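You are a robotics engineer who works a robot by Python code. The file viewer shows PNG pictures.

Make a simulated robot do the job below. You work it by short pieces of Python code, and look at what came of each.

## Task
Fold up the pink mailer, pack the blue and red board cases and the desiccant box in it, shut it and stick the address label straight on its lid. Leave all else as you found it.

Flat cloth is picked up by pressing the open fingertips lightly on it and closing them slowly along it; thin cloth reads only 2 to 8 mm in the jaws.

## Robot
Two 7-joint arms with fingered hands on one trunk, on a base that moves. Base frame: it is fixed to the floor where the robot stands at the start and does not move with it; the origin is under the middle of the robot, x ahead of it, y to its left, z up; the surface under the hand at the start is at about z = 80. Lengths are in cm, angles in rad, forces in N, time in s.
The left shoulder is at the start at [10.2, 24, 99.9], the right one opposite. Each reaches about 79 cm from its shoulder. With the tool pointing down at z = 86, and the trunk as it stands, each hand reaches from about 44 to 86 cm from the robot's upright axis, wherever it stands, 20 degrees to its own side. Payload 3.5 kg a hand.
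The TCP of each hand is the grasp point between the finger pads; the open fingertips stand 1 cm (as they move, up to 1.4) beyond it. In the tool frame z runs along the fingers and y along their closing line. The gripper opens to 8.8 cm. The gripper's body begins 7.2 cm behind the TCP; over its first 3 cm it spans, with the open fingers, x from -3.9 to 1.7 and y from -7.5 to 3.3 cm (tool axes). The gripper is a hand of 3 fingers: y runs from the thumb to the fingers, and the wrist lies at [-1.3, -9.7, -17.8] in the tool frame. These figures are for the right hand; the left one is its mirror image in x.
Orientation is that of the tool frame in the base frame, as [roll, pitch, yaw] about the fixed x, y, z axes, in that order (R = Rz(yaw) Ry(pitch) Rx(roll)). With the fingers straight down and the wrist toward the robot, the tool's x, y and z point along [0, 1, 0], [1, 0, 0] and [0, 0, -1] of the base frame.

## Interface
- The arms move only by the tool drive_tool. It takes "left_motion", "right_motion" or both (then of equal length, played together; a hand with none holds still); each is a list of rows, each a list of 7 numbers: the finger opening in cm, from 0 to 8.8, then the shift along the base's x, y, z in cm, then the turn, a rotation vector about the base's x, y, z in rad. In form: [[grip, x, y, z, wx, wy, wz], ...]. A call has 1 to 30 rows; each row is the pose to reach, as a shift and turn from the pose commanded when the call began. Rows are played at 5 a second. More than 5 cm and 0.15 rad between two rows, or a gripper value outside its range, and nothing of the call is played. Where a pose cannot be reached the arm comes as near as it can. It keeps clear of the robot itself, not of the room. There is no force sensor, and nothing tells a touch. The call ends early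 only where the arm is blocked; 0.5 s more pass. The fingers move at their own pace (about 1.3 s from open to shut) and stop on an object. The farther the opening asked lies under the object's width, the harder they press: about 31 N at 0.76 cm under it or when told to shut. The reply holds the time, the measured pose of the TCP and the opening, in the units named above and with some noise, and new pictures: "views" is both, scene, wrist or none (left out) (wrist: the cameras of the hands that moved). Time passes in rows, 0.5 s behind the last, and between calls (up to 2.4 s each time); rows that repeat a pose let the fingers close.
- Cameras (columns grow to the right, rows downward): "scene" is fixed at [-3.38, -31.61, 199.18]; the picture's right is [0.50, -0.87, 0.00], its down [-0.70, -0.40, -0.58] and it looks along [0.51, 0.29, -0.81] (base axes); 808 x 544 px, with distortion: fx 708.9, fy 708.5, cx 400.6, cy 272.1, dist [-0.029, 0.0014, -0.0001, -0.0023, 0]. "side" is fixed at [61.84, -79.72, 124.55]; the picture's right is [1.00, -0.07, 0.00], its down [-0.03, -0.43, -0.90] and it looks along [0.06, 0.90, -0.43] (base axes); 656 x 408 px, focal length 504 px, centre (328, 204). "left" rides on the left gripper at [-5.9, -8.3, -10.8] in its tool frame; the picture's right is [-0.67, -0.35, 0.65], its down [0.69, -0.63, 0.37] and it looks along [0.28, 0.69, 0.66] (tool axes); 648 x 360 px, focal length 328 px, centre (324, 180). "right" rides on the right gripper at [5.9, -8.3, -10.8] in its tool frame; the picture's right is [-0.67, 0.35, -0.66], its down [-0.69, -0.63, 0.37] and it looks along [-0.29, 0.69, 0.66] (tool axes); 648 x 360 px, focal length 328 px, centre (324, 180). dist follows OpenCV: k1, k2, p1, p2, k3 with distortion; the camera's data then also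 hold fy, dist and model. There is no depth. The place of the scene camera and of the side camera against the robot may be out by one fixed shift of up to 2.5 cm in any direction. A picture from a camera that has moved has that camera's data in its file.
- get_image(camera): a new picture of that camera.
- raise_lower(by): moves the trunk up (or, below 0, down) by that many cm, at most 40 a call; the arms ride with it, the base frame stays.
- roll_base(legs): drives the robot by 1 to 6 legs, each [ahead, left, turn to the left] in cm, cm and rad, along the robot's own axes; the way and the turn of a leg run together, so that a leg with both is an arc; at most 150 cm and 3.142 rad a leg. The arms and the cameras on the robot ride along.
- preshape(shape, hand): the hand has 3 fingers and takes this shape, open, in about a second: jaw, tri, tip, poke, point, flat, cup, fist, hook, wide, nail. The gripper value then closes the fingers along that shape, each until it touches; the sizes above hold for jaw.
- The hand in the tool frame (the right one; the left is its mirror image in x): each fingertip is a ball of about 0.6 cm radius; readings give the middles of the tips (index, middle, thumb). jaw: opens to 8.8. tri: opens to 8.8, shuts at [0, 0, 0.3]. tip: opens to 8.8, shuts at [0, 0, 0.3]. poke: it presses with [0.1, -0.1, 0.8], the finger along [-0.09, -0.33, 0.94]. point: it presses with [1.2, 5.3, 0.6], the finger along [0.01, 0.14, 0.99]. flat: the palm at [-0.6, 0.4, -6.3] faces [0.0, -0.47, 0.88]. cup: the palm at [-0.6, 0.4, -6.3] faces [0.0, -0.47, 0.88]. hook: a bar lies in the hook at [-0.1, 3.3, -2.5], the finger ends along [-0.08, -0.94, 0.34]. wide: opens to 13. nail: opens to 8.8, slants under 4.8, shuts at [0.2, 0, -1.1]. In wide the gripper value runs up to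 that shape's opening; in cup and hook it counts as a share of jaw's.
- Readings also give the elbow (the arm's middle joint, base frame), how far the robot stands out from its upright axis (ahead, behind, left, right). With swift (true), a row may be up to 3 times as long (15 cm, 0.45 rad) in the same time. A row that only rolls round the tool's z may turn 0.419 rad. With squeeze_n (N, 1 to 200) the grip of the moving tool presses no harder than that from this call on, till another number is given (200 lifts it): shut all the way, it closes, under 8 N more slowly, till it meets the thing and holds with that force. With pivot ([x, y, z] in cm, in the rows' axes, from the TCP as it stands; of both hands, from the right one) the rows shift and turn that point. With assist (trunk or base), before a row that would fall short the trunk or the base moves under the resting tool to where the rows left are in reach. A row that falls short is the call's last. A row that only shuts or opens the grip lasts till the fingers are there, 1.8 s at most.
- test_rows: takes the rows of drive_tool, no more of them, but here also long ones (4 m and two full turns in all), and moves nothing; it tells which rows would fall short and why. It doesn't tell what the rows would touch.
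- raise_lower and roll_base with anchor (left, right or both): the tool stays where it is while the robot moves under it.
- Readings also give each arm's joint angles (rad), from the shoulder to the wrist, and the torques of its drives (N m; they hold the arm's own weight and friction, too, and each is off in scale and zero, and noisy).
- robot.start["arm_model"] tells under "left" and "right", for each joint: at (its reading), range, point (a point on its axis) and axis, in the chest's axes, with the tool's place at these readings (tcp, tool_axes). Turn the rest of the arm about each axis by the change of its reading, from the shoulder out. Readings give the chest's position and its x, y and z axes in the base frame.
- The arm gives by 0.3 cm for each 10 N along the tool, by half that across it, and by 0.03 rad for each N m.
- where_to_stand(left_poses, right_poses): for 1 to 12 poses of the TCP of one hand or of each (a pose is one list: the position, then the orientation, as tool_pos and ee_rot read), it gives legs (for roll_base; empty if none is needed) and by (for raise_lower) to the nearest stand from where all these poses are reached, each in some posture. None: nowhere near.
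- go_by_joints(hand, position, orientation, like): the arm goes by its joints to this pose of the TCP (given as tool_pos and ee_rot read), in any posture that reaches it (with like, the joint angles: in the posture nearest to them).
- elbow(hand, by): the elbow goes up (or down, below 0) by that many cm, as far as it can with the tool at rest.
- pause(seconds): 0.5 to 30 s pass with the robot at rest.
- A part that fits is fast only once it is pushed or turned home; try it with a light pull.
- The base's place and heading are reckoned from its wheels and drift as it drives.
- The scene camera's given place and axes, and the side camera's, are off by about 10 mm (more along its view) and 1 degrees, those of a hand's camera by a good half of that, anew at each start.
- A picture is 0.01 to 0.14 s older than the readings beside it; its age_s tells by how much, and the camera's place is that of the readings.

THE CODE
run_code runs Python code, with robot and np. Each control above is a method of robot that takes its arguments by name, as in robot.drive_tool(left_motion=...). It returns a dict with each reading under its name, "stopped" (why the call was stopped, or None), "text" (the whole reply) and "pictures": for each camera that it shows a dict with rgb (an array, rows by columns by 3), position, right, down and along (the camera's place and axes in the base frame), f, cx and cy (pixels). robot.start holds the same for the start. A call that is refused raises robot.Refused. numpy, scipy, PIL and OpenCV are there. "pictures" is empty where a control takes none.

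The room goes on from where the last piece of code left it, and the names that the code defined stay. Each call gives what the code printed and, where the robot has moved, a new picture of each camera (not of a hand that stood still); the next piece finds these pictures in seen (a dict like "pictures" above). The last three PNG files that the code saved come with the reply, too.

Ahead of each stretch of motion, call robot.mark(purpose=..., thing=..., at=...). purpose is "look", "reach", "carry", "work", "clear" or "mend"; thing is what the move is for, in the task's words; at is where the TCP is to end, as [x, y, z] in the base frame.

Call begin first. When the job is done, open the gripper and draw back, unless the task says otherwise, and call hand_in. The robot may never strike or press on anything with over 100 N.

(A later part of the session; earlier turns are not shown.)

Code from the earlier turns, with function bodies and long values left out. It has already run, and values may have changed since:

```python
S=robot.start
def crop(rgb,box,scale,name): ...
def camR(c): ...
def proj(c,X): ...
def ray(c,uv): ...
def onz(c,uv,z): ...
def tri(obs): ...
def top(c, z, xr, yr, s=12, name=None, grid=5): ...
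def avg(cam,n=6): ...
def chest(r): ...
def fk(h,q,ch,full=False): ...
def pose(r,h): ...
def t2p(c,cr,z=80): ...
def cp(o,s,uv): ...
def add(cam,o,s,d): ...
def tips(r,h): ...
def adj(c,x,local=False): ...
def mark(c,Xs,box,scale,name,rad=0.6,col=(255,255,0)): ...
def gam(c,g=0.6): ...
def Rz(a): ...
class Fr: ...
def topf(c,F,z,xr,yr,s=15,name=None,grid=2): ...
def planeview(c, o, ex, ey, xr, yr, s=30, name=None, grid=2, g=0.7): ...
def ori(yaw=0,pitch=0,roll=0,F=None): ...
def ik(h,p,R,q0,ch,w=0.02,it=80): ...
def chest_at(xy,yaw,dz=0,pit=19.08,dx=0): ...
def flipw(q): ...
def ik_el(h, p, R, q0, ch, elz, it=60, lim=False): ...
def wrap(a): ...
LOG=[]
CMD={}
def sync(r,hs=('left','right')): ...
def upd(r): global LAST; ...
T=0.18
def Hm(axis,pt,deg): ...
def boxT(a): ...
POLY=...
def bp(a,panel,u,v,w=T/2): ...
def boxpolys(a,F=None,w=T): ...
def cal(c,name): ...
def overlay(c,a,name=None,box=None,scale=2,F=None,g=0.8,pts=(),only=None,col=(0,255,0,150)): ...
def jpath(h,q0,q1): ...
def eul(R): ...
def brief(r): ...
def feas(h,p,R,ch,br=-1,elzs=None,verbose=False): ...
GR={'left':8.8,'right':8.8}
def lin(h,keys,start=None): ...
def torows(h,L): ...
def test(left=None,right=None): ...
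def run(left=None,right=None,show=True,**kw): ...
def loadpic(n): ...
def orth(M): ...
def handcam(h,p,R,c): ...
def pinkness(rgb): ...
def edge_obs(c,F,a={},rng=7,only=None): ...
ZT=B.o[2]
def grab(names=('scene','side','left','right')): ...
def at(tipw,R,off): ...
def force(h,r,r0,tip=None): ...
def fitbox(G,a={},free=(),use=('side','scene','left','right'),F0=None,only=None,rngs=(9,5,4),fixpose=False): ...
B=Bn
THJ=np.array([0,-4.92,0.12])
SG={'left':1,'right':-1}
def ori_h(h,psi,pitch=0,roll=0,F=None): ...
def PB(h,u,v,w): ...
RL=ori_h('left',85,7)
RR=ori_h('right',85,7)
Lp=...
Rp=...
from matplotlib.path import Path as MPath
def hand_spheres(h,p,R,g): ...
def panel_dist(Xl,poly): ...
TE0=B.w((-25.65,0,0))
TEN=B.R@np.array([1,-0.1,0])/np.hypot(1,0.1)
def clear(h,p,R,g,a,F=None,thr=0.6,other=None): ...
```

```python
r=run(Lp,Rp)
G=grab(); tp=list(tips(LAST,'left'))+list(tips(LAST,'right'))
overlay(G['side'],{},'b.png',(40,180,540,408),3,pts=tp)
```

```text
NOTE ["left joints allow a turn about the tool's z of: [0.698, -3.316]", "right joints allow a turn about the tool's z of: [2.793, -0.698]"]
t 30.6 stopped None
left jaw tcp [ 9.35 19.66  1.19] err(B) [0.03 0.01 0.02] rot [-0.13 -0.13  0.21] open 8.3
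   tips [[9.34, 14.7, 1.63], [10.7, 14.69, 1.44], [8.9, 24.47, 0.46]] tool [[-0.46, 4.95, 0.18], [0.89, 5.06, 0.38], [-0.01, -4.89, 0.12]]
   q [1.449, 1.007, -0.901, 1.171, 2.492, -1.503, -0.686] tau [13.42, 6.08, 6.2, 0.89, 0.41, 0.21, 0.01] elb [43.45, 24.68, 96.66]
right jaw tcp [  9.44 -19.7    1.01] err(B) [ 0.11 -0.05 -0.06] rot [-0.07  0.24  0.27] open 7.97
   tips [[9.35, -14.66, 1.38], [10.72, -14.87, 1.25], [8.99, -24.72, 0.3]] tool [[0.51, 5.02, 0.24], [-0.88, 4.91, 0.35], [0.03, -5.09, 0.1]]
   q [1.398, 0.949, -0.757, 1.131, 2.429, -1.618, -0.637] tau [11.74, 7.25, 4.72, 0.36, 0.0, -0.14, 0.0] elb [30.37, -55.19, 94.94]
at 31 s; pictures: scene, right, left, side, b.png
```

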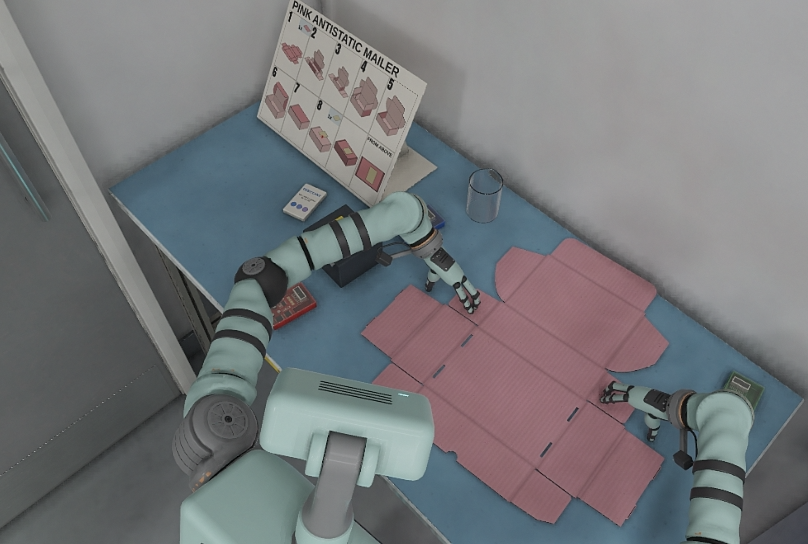

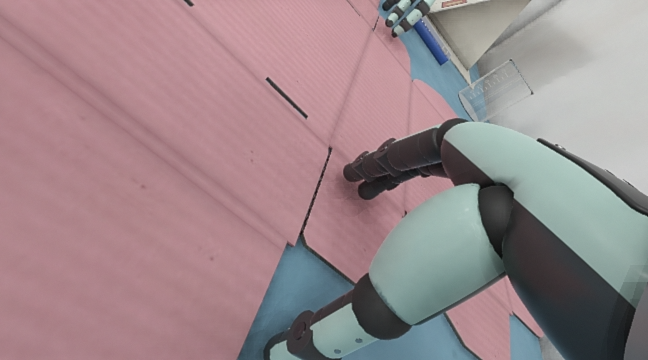

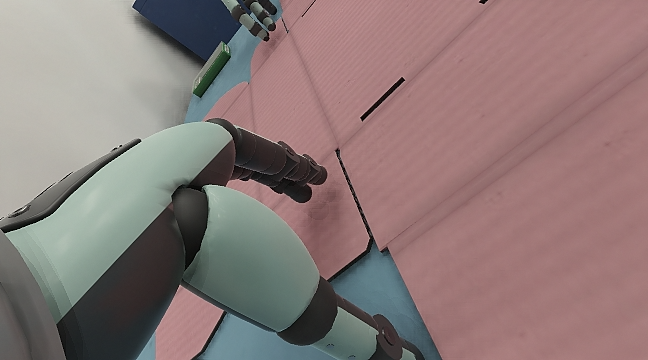

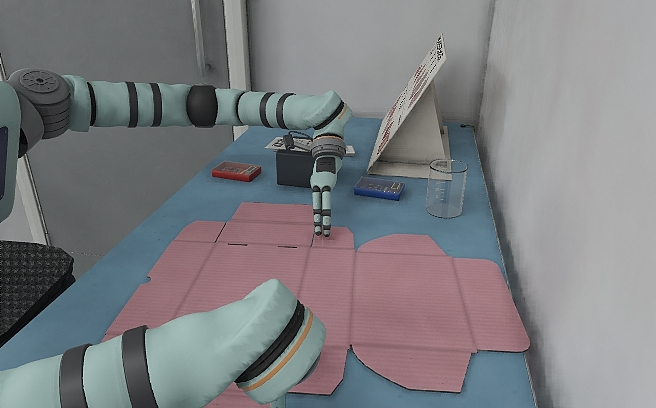

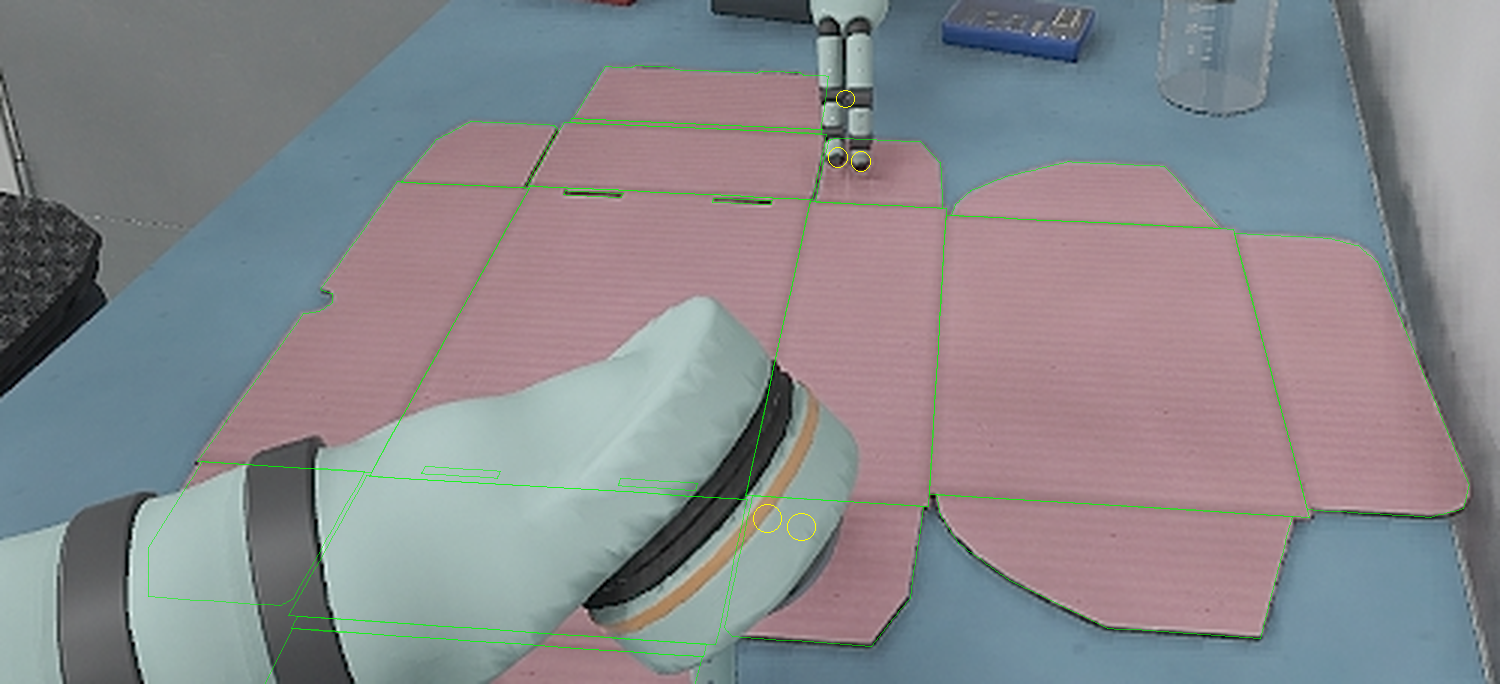

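```python
robot.mark(purpose='work',thing='pink mailer, drawn to the table edge',at=at(PB('right',-4.3,24.5,0.2),RR,THJ).tolist())
Lp=lin('left',[(2,at(PB('left',8.2,24.5,0.22),RL,THJ),RL,None),(8,at(PB('left',-4.4,24.5,0.22),RL,THJ),RL,None)])
Rp=lin('right',[(2,at(PB('right',8.2,24.5,0.2),RR,THJ),RR,None),(8,at(PB('right',-4.4,24.5,0.2),RR,THJ),RR,None)])
r=run(Lp,Rp)
G=grab(); tp=list(tips(LAST,'left'))+list(tips(LAST,'right'))
Bn,aa=fitbox(G,{},(),F0=Fr(B.w((-12.2,0,0)),B.yaw))
overlay(G['side'],{},'b.png',(0,180,540,408),2.7,pts=tp,F=Bn)
overlay(G['scene'],{},'a.png',(280,240,700,544),3,pts=tp,F=Bn)
```

```text
NOTE ["left joints allow a turn about the tool's z of: [1.047, -2.269]", "right joints allow a turn about the tool's z of: [2.269, -0.873]"]
t 33.5 stopped None
left jaw tcp [-3.95 19.56  1.11] err(B) [ 0.03 -0.09  0.17] rot [ 0.21 -0.1  -0.07] open 8.2
   tips [[-3.98, 14.6, 1.52], [-2.63, 14.58, 1.33], [-4.49, 24.43, 0.48]] tool [[-0.46, 4.95, 0.18], [0.89, 5.06, 0.38], [-0.12, -4.94, 0.05]]
   q [1.185, 1.367, -0.827, 1.876, 2.382, -1.183, -0.548] tau [8.33, 6.35, 5.03, 0.35, 0.33, -0.04, 0.12] elb [36.63, 34.47, 98.26]
right jaw tcp [ -3.87 -19.88   1.19] err(B) [ 0.11 -0.23  0.27] rot [-0.43  0.04  0.27] open 7.48
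   tips [[-3.96, -14.84, 1.53], [-2.58, -15.05, 1.41], [-4.33, -24.39, 0.53]] tool [[0.51, 5.02, 0.24], [-0.88, 4.91, 0.35], [0.09, -4.58, 0.14]]
   q [1.068, 1.288, -0.637, 1.847, 2.349, -1.333, -0.475] tau [7.09, 6.73, 4.06, 0.14, 0.28, -0.18, 0.1] elb [20.18, -62.56, 95.48]
n 233 rms 0.45 shift [-0.48  0.13  0.55] {}
at 34 s; pictures: scene, right, left, side, b.png, a.png
```

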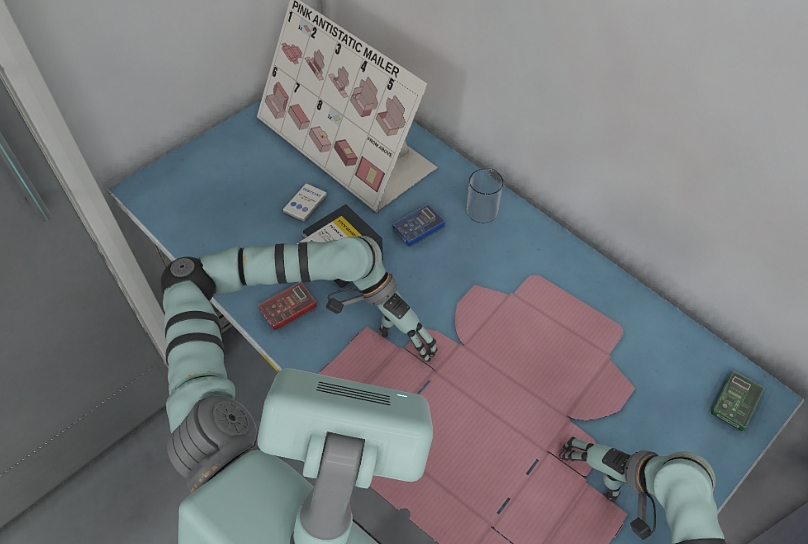

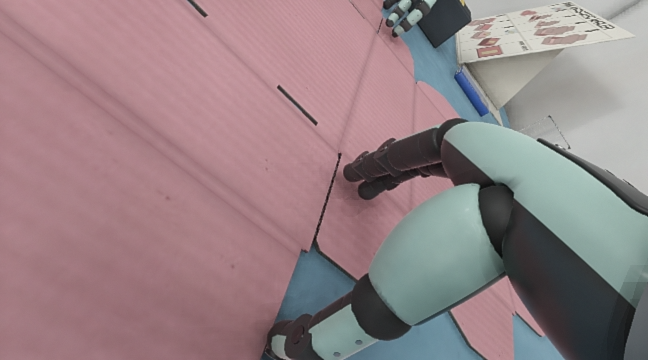

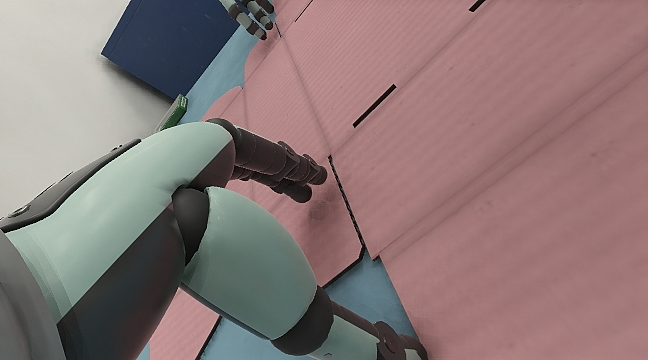

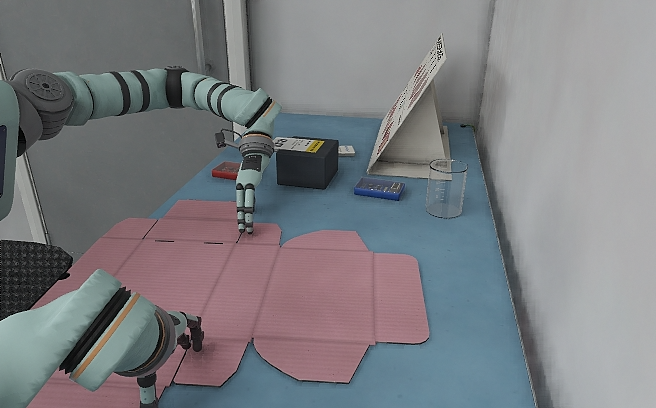

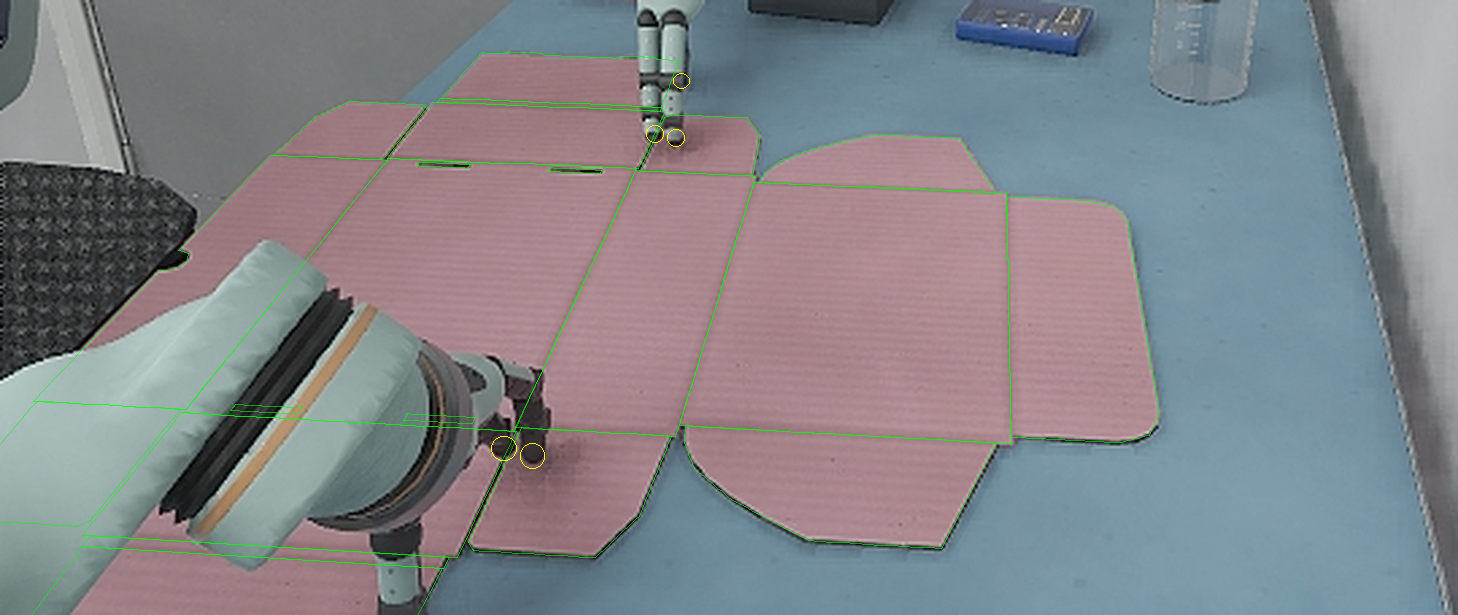

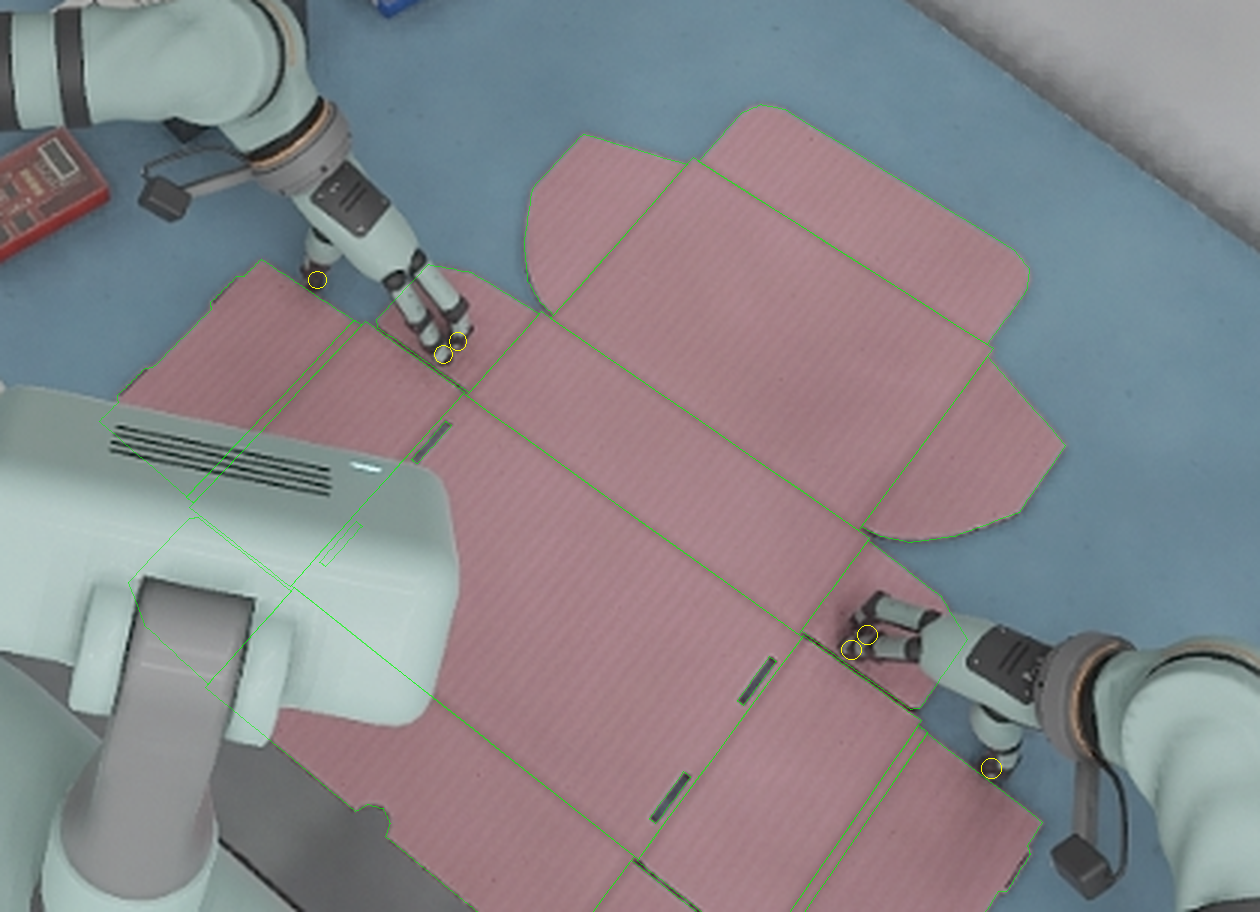

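```python
B=Bn; print(B.o,B.yaw*57.3,B.l(TE0))
FIN={'right':np.array([-0.18,4.98,0.25]),'left':np.array([0.18,4.98,0.25])}
RL=ori_h('left',85,0)
Lp=lin('left',[(2,CMD['left'][0]+B.R@[0.3,-0.5,2.2],None,None),(7,B.w((3.5,8.6,2.8)),RL,None),(2,B.w((3.5,8.5,1.2)),RL,None),(1,B.w((3.5,8.5,0.55)),RL,None)])
RR=ori_h('right',175,-30); V=-3.6
Rp=lin('right',[(2,CMD['right'][0]+B.R@[0,0.5,3.2],ori_h('right',92,2),None),(11,at(B.w((-17.2,V,2.5)),RR,FIN['right']),RR,None),(2,at(B.w((-17.0,V,-1.0)),RR,FIN['right']),RR,None),(2,at(B.w((-15.1,V,-1.2)),RR,FIN['right']),RR,None)])
def arcF(th,r=6.7,off=0.66):
    t=np.radians(th); return np.array([-8.05-r*np.cos(t)-off*np.sin(t),V,0.09+r*np.sin(t)-off*np.cos(t)])
Rp2=[]; ths=list(range(5,116,10))
for th in ths:
    Rr=ori_h('right',175,-30+20*th/115); Rp2.append((at(B.w(arcF(th)),Rr,FIN['right']),Rr,8.8))
n=max(len(Lp),len(Rp)); Lp+=[Lp[-1]]*(n-len(Lp))
for i,(l,r_) in enumerate(zip(Lp,Rp)): print(i,clear('left',*l,{}),clear('right',*r_,{},other=l))
for th,r_ in zip(ths,Rp2): print(th,clear('right',*r_,{'F':th},other=Lp[-1]),clear('left',*Lp[-1],{'F':th},thr=1.5))
t=test(Lp,Rp+Rp2)
```

```text
[ 42.29 -16.75  80.11] -8.79218166688706 [-12.96   0.07   0.  ]
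0 [] []
1 [] []
2 [] []
3 [] []
4 [] []
5 [] []
6 [] []
7 [] []
8 [] []
9 [] []
10 ['table:ixtip 0.40', 'base:ixtip 0.22', 'L:thtip 0.25'] []
11 ['table:ixtip -0.25', 'base:ixtip -0.43', 'L:thtip -0.40'] []
12 ['table:ixtip -0.25', 'base:ixtip -0.43', 'L:thtip -0.40'] []
13 ['table:ixtip -0.25', 'base:ixtip -0.43', 'L:thtip -0.40'] []
14 ['table:ixtip -0.25', 'base:ixtip -0.43', 'L:thtip -0.40'] []
15 ['table:ixtip -0.25', 'base:ixtip -0.43', 'L:thtip -0.40'] ['F:mi0 0.41']
16 ['table:ixtip -0.25', 'base:ixtip -0.43', 'L:thtip -0.40'] ['F:mi1 -0.22']
5 ['F:mi0 -0.61'] ['table:ixtip -0.25', 'base:ixtip -0.43', 'L:thtip -0.40']
15 ['F:mi1 -0.55'] ['table:ixtip -0.25', 'base:ixtip -0.43', 'L:thtip -0.40']
25 ['F:mi1 -0.44'] ['table:ixtip -0.25', 'base:ixtip -0.43', 'L:thtip -0.40']
35 ['F:mi0 -0.29'] ['table:ixtip -0.25', 'base:ixtip -0.43', 'L:thtip -0.40']
45 ['F:mi0 -0.17'] ['table:ixtip -0.25', 'base:ixtip -0.43', 'L:thtip -0.40']
55 ['F:mi0 -0.04'] ['table:ixtip -0.25', 'base:ixtip -0.43', 'L:thtip -0.40']
65 ['F:mitip -0.05'] ['table:ixtip -0.25', 'base:ixtip -0.43', 'L:thtip -0.40']
75 ['F:mitip -0.05'] ['table:ixtip -0.25', 'base:ixtip -0.43', 'L:thtip -0.40']
85 ['F:mitip -0.05'] ['table:ixtip -0.25', 'base:ixtip -0.43', 'L:thtip -0.40']
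95 ['F:mitip -0.05'] ['table:ixtip -0.25', 'base:ixtip -0.43', 'L:thtip -0.40']
105 ['F:mitip -0.05'] ['table:ixtip -0.25', 'base:ixtip -0.43', 'L:thtip -0.40']
115 ['F:mitip -0.05'] ['table:ixtip -0.25', 'base:ixtip -0.43', 'L:thtip -0.40']
every row is in reach
left fingertips at the last pose, as now bent (base frame): [[46.2, -13.7, 80.5], [47.6, -13.9, 80.3], [47.3, -4.2, 80.6]]
right fingertips at the last pose, as now bent (base frame): [[35.8, -20.1, 86.6], [36.2, -18.7, 86.5], [45.1, -21.9, 88.4]]
at 36 s; pictures: scene, side
```

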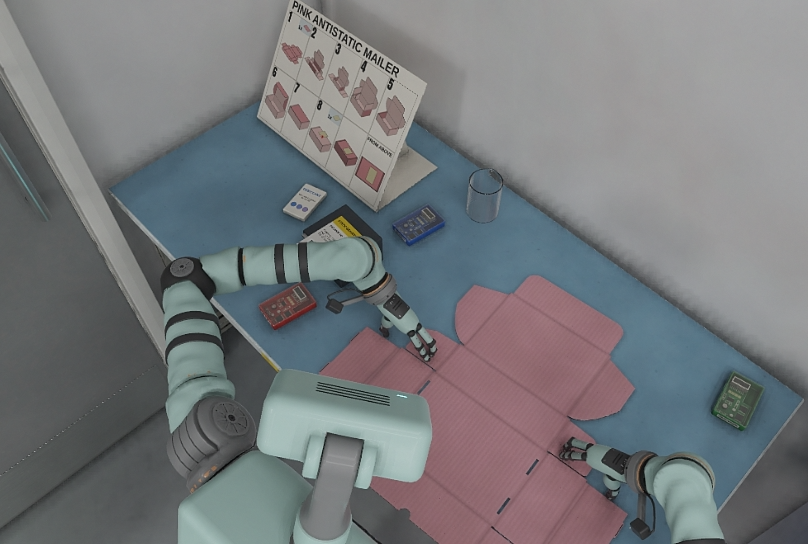

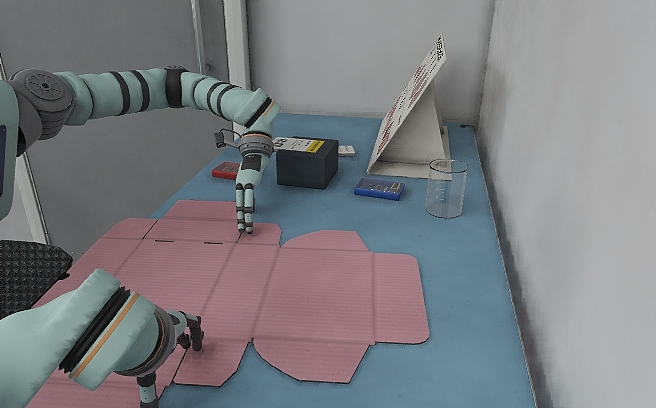

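```python
robot.mark(purpose='reach',thing='pink mailer, front wall',at=Rp[-1][0].tolist())
r=run(Lp,Rp)
robot.mark(purpose='work',thing='pink mailer, front wall',at=Rp2[-1][0].tolist())
r=run(None,Rp2[:5])
G=grab(); tp=list(tips(LAST,'left'))+list(tips(LAST,'right'))
overlay(G['side'],{'F':45},'b.png',(0,150,440,408),3.2,pts=tp)
overlay(G['left'],{'F':45},'a.png',None,2,pts=tp)
```

```text
NOTE ["left joints allow a turn about the tool's z of: [1.396, -1.92]", "right joints allow a turn about the tool's z of: [0.349, -1.745]"]
t 40.0 stopped None
left jaw tcp [3.52 8.41 0.94] err(B) [ 0.02 -0.09  0.39] rot [-0.82 -0.24 -0.11] open 8.25
   tips [[3.49, 3.43, 0.83], [4.92, 3.41, 0.78], [3.1, 13.47, 0.76]] tool [[-0.46, 4.95, 0.18], [0.97, 5.1, 0.24], [0.01, -5.08, 0.11]]
   q [1.426, 1.176, -1.03, 2.126, 1.958, -1.115, 0.038] tau [7.38, 3.7, 3.08, 0.55, 0.07, -0.62, -0.03] elb [41.37, 28.62, 98.56]
right jaw tcp [-11.04  -4.38   1.5 ] err(B) [-0.09 -0.23 -0.01] rot [-0.19  0.48 -0.2 ] open 7.92
   tips [[-15.62, -4.55, -1.26], [-15.04, -3.14, -1.23], [-6.67, -4.88, 3.89]] tool [[0.58, 5.32, 0.16], [-0.88, 4.91, 0.35], [0.11, -5.0, 0.09]]
   q [1.717, 0.658, -1.164, 2.386, 2.318, -1.962, -0.332] tau [10.01, 3.71, 5.59, -1.5, -0.71, -0.58, -0.07] elb [36.96, -45.78, 99.29]
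NOTE ["right joints allow a turn about the tool's z of: [0.873, -1.92]"]
t 41.5 stopped None
left jaw tcp [3.6  8.46 1.01] err(B) [ 0.1  -0.04  0.46] rot [-0.93 -0.31  0.24] open 8.22
   tips [[3.6, 3.49, 0.91], [5.06, 3.33, 0.73], [3.15, 13.52, 0.82]] tool [[-0.46, 4.95, 0.18], [0.98, 5.24, 0.37], [0.01, -5.08, 0.11]]
   q [1.426, 1.176, -1.028, 2.126, 1.955, -1.114, 0.042] tau [5.59, 4.25, 1.59, 2.05, 0.48, -1.07, -0.02] elb [41.39, 28.63, 98.19]
right jaw tcp [-9.01 -4.29  6.4 ] err(B) [-0.24 -0.11 -0.07] rot [0.13 0.19 0.43] open 7.86
   tips [[-13.2, -4.43, 4.42], [-13.44, -3.01, 4.3], [-4.36, -4.77, 8.19]] tool [[0.48, 4.61, 0.28], [-0.91, 4.98, 0.26], [0.11, -5.0, 0.09]]
   q [1.78, 0.731, -1.051, 2.243, 2.595, -1.991, -0.49] tau [11.94, 4.49, 6.29, -2.66, -1.08, -0.51, -0.04] elb [36.55, -47.04, 101.93]
at 42 s; pictures: scene, right, left, side, b.png, a.png
```

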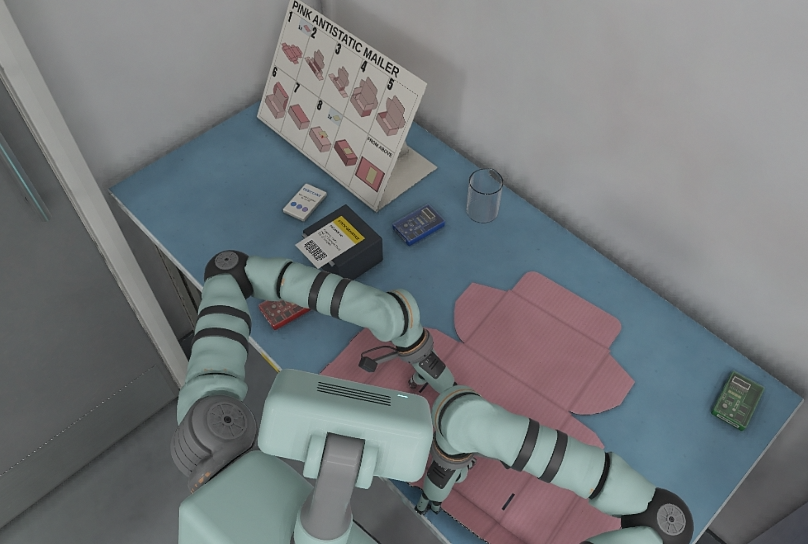

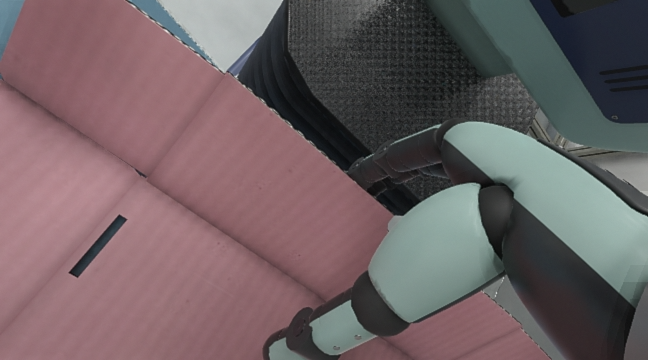

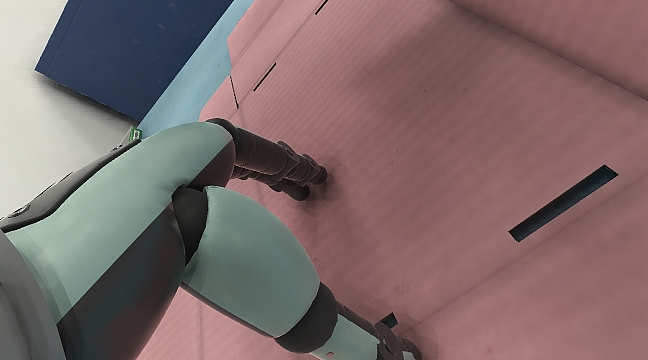

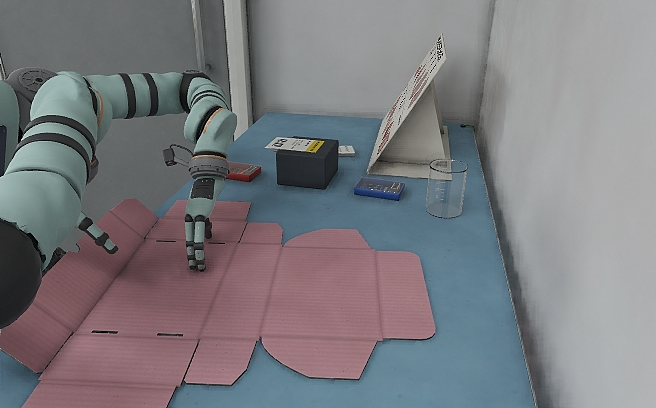

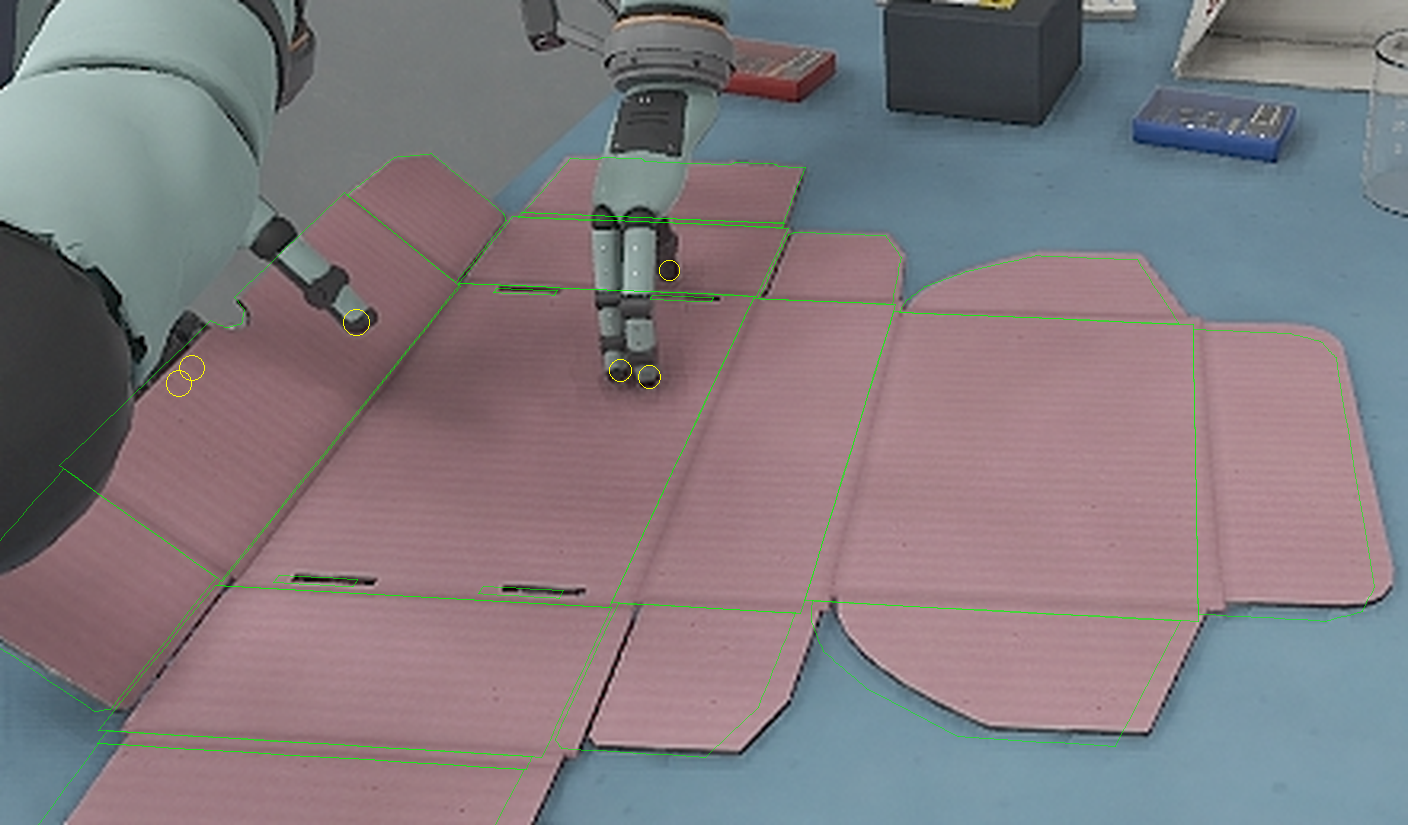

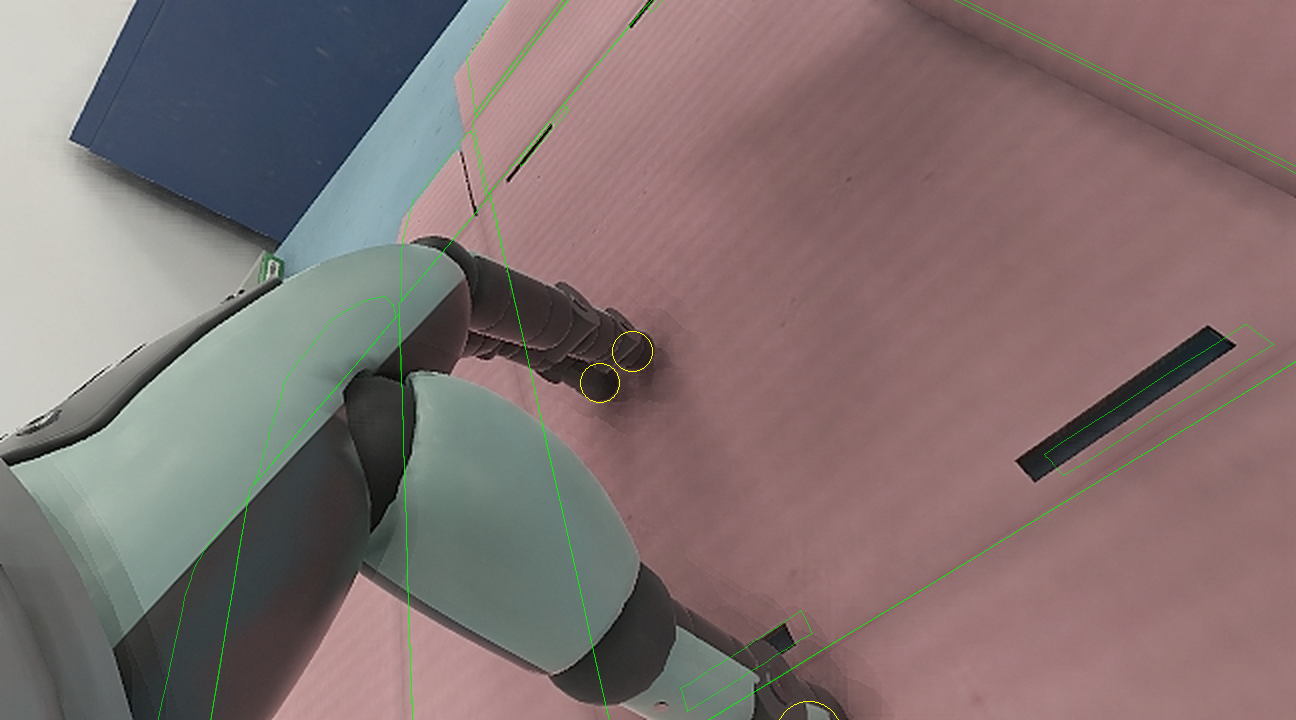

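```python
# gravity model per arm from free-air readings
FREEIDX={'left':[0,1,2,3,4],'right':[0,1,2,3,4,5,8,10,11,12]}
print([(i,l['time_s']) for i,l in enumerate(LOG)])
def gfeat(h,r):
    p,R,pts,axs=fk(h,r[h+'_joint angles'],chest(r),True); g=np.array([0,0,1.])
    Fm=np.zeros((7,6))
    def tq(X,n): return np.r_[(np.cross(axs[:n],(X-pts[:n])/100)@g),np.zeros(7-n)]
    Fm[:,0]=tq(pts[3],3); Fm[:,1]=tq(pts[5],4)
    Fm[:,2]=tq(pts[5]+R[:,2]*8+R[:,1]*6,7)-tq(pts[5],7); Fm[:,3]=tq(pts[5]+R[:,0]*5,7)-tq(pts[5],7); Fm[:,4]=tq(pts[5]+R[:,1]*5,7)-tq(pts[5],7)
    return Fm[:,:5]
WJ=1/np.array([0.7,0.6,0.5,0.5,0.1,0.1,0.05])
GM={}
def gfit():
    for h in('left','right'):
        L=[S]+[LOG[i] for i in FREEIDX[h]]
        A=np.vstack([np.c_[gfeat(h,r),np.eye(7)]*WJ[:,None] for r in L]); b=np.concatenate([np.array(r[h+'_joint torques'])*WJ for r in L])
        A=np.vstack([A,np.c_[np.zeros((7,5)),np.diag(WJ)]]); b=np.r_[b,np.zeros(7)]
        GM[h]=np.linalg.lstsq(A,b,rcond=None)[0]; print(h,GM[h],np.std(A@GM[h]-b))
gfit()
def frc(h,r=None,tip=0):
    r=r or LAST; p,R,pts,axs=fk(h,r[h+'_joint angles'],chest(r),True)
    X=p if tip is None else p+R@np.array(r[h+'_fingertips'][tip])
    J=np.cross(axs,(X-pts)/100); dt=np.array(r[h+'_joint torques'])-np.c_[gfeat(h,r),np.eye(7)]@GM[h]
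    return np.linalg.lstsq(J*WJ[:,None],-dt*WJ,rcond=None)[0]@B.R
for i in range(5,len(LOG)): print(i,'R',frc('right',LOG[i],0),'L',frc('left',LOG[i],None))
Bn,aa=fitbox(G,{'F':45},('F',),F0=Fr(B.w((0.4,0,0)),B.yaw+0.02))
```

```text
[(0, 1.5), (1, 6.9), (2, 10.2), (3, 11.1), (4, 13.2), (5, 14.5), (6, 15.3), (7, 16.6), (8, 18.2), (9, 21.0), (10, 22.7), (11, 24.1), (12, 25.0), (13, 30.6), (14, 33.5), (15, 40.0), (16, 41.5)]
left [ 23.    18.51 -13.53  -1.17  23.96  -0.45  -0.08   0.25   0.12   0.04  -0.02  -0.  ] 0.38586617903243897
right [23.19 17.27  4.78 -0.95  1.03 -0.33  0.28  0.44 -0.57  0.03 -0.07 -0.01] 0.5565781591583765
5 R [-0.08 -0.13  0.65] L [0.02 1.   8.65]
6 R [-1.26  0.4   4.44] L [0.22 1.45 9.63]
7 R [-5.37 -0.76  6.42] L [0.75 0.31 7.53]
8 R [-0.31  0.35 -0.99] L [ 3.44 -3.55  8.06]
9 R [-10.46  -1.47   9.64] L [ 4.17 -3.16 12.32]
10 R [-0.17 -0.2   0.34] L [ 3.14 -1.83 13.07]
11 R [ 0.2   0.83 -0.08] L [ 3.63 -2.24  9.64]
12 R [ 0.28 -0.36  0.16] L [ 3.76 -2.76  8.99]
13 R [0.24 0.48 2.25] L [-0.14  0.88  0.56]
14 R [ 1.34 -3.32  4.98] L [1.43 1.51 3.46]
15 R [-3.32 -0.71  1.36] L [ 1.11 -0.34  9.45]
16 R [-5.3  -2.46 -0.84] L [ 4.54 -2.46 11.46]
n 210 rms 0.69 shift [ 0.25 -0.08  0.34] {'F': 43.2}
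at 42 s; pictures: none, as the robot has not moved
```

```python
B=Bn
Lp=lin('left',[(2,CMD['left'][0]-[0,0,0.5],None,None)])
Rp2=[(CMD['right'][0],CMD['right'][1],8.8)]; ths=[52,62,72,82,92,101,110,118]
for th in ths:
    Rr=ori_h('right',175,-30+20*th/115); Rp2.append((at(B.w(arcF(th,6.8)),Rr,FIN['right']),Rr,8.8))
r=run(Lp,Rp2)
print(frc('right'),frc('left',tip=None))
G=grab(); tp=list(tips(LAST,'left'))+list(tips(LAST,'right'))
Bn,aa=fitbox(G,{'F':116},('F',))
overlay(G['side'],aa,'b.png',(0,150,440,408),3.2,pts=tp,F=Bn)
```

```text
NOTE ["left joints allow a turn about the tool's z of: [1.396, -1.745]", "right joints allow a turn about the tool's z of: [2.269, 0.0]"]
t 46.3 stopped None
left jaw tcp [3.04 8.39 1.  ] err(B) [-0.02 -0.07  0.95] rot [-1.54 -0.67  0.35] open 7.97
   tips [[2.91, 3.42, 0.95], [4.24, 3.41, 0.74], [2.74, 13.15, 0.77]] tool [[-0.46, 4.95, 0.18], [0.86, 5.04, 0.41], [0.02, -4.77, 0.1]]
   q [1.419, 1.183, -1.021, 2.135, 1.948, -1.103, 0.038] tau [2.95, 2.32, -2.35, 1.16, 0.08, -1.91, 0.01] elb [41.21, 28.97, 97.93]
right jaw tcp [-0.7  -4.25  7.57] err(B) [-0.09 -0.05  0.1 ] rot [ 0.06 -0.01 -0.14] open 7.94
   tips [[-4.93, -4.37, 6.46], [-5.46, -2.91, 6.5], [4.22, -4.81, 8.31]] tool [[0.5, 4.33, 0.4], [-0.91, 4.98, 0.26], [0.11, -5.0, 0.09]]
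   q [1.922, 0.791, -1.258, 1.775, 2.869, -2.025, -0.983] tau [13.18, 5.44, 6.82, -1.71, -0.54, -0.27, -0.12] elb [36.53, -47.49, 105.86]
[-4.28 -0.07 -0.3 ] [ 3.79 -0.28 23.28]
n 230 rms 0.49 shift [0.14 0.01 0.4 ] {'F': 119.1}
at 47 s; pictures: scene, right, side, b.png
```

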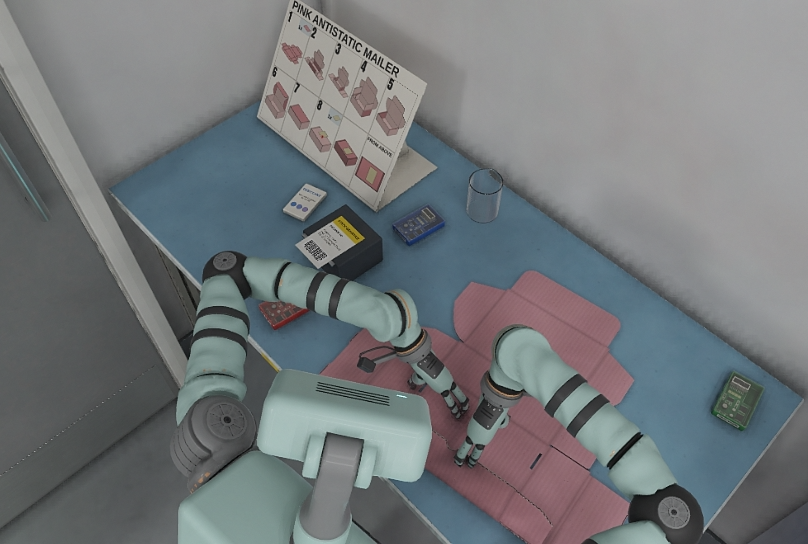

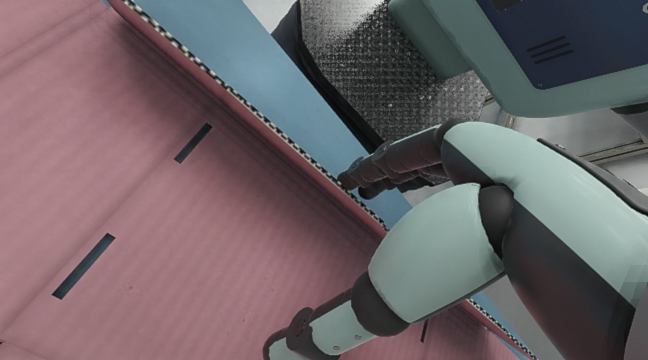

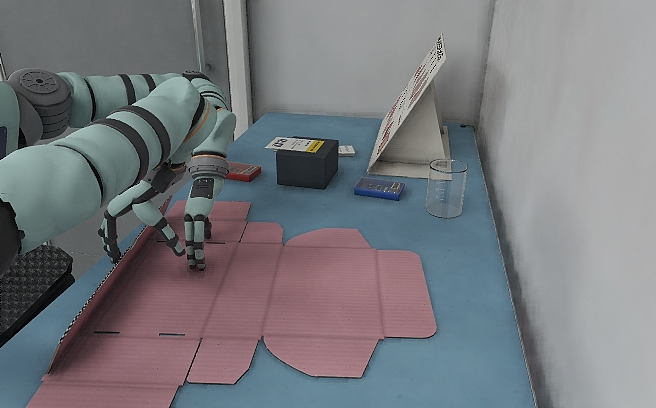

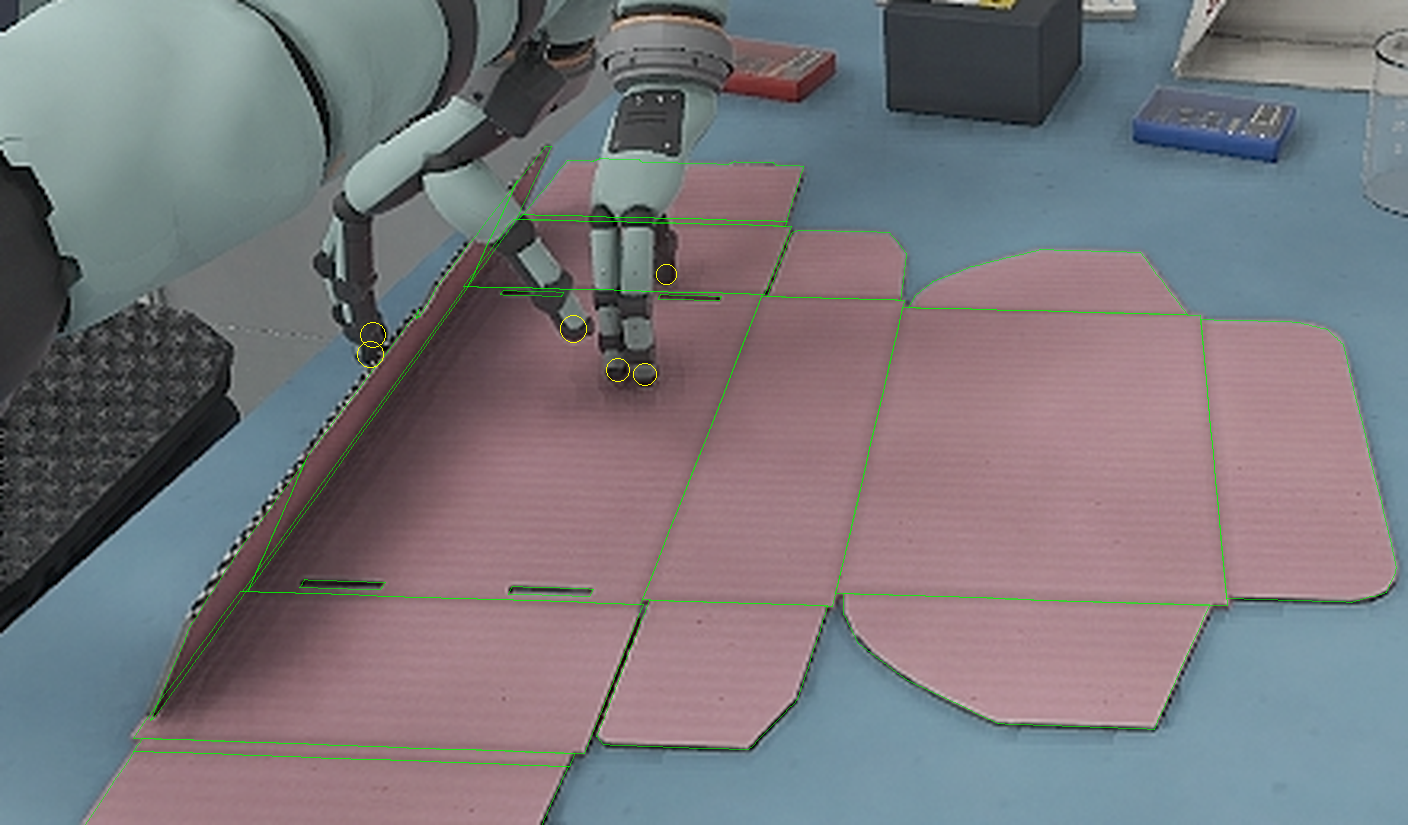

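```python
B=Bn
Rp=[]
for th in (110,100,90,80):
    Rr=ori_h('right',175,-10); Rp.append((at(B.w(arcF(th,6.8)),Rr,FIN['right']),Rr,8.8))
r=run(None,Rp)
print(frc('right'),frc('left',tip=None))
G=grab(); tp=list(tips(LAST,'left'))+list(tips(LAST,'right'))
overlay(G['side'],{'F':90},'b.png',(0,150,440,408),3.2,pts=tp)
overlay(G['right'],{'F':90},'a.png',None,2,pts=tp)
```

```text
NOTE ["right joints allow a turn about the tool's z of: [1.745, 0.0]"]
t 50.6 stopped None
left jaw tcp [3.01 8.24 0.94] err(B) [ 0.03 -0.17  0.89] rot [-1.32 -0.65  0.18] open 7.77
   tips [[2.84, 3.27, 0.87], [4.18, 3.3, 0.77], [2.6, 12.96, 0.67]] tool [[-0.46, 4.95, 0.18], [0.88, 5.0, 0.3], [-0.14, -4.74, 0.16]]
   q [1.426, 1.182, -1.025, 2.135, 1.95, -1.108, 0.045] tau [2.43, 3.31, -1.63, 1.16, -0.08, -1.73, -0.06] elb [41.53, 28.72, 98.07]
right jaw tcp [-5.12 -4.26  7.76] err(B) [-0.07 -0.06 -0.02] rot [ 0.08 -0.36  0.03] open 7.85
   tips [[-9.18, -4.43, 6.7], [-9.88, -2.94, 6.61], [-0.22, -4.8, 8.57]] tool [[0.52, 4.15, 0.32], [-0.91, 4.98, 0.26], [0.11, -5.0, 0.09]]
   q [1.943, 0.826, -1.257, 1.953, 2.826, -1.906, -0.927] tau [12.39, 3.28, 6.33, -1.94, 0.12, -0.08, -0.05] elb [35.8, -48.34, 106.53]
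[-1.15  0.24 -0.53] [ 2.61 -0.24 22.23]
at 51 s; pictures: scene, right, side, b.png, a.png
```

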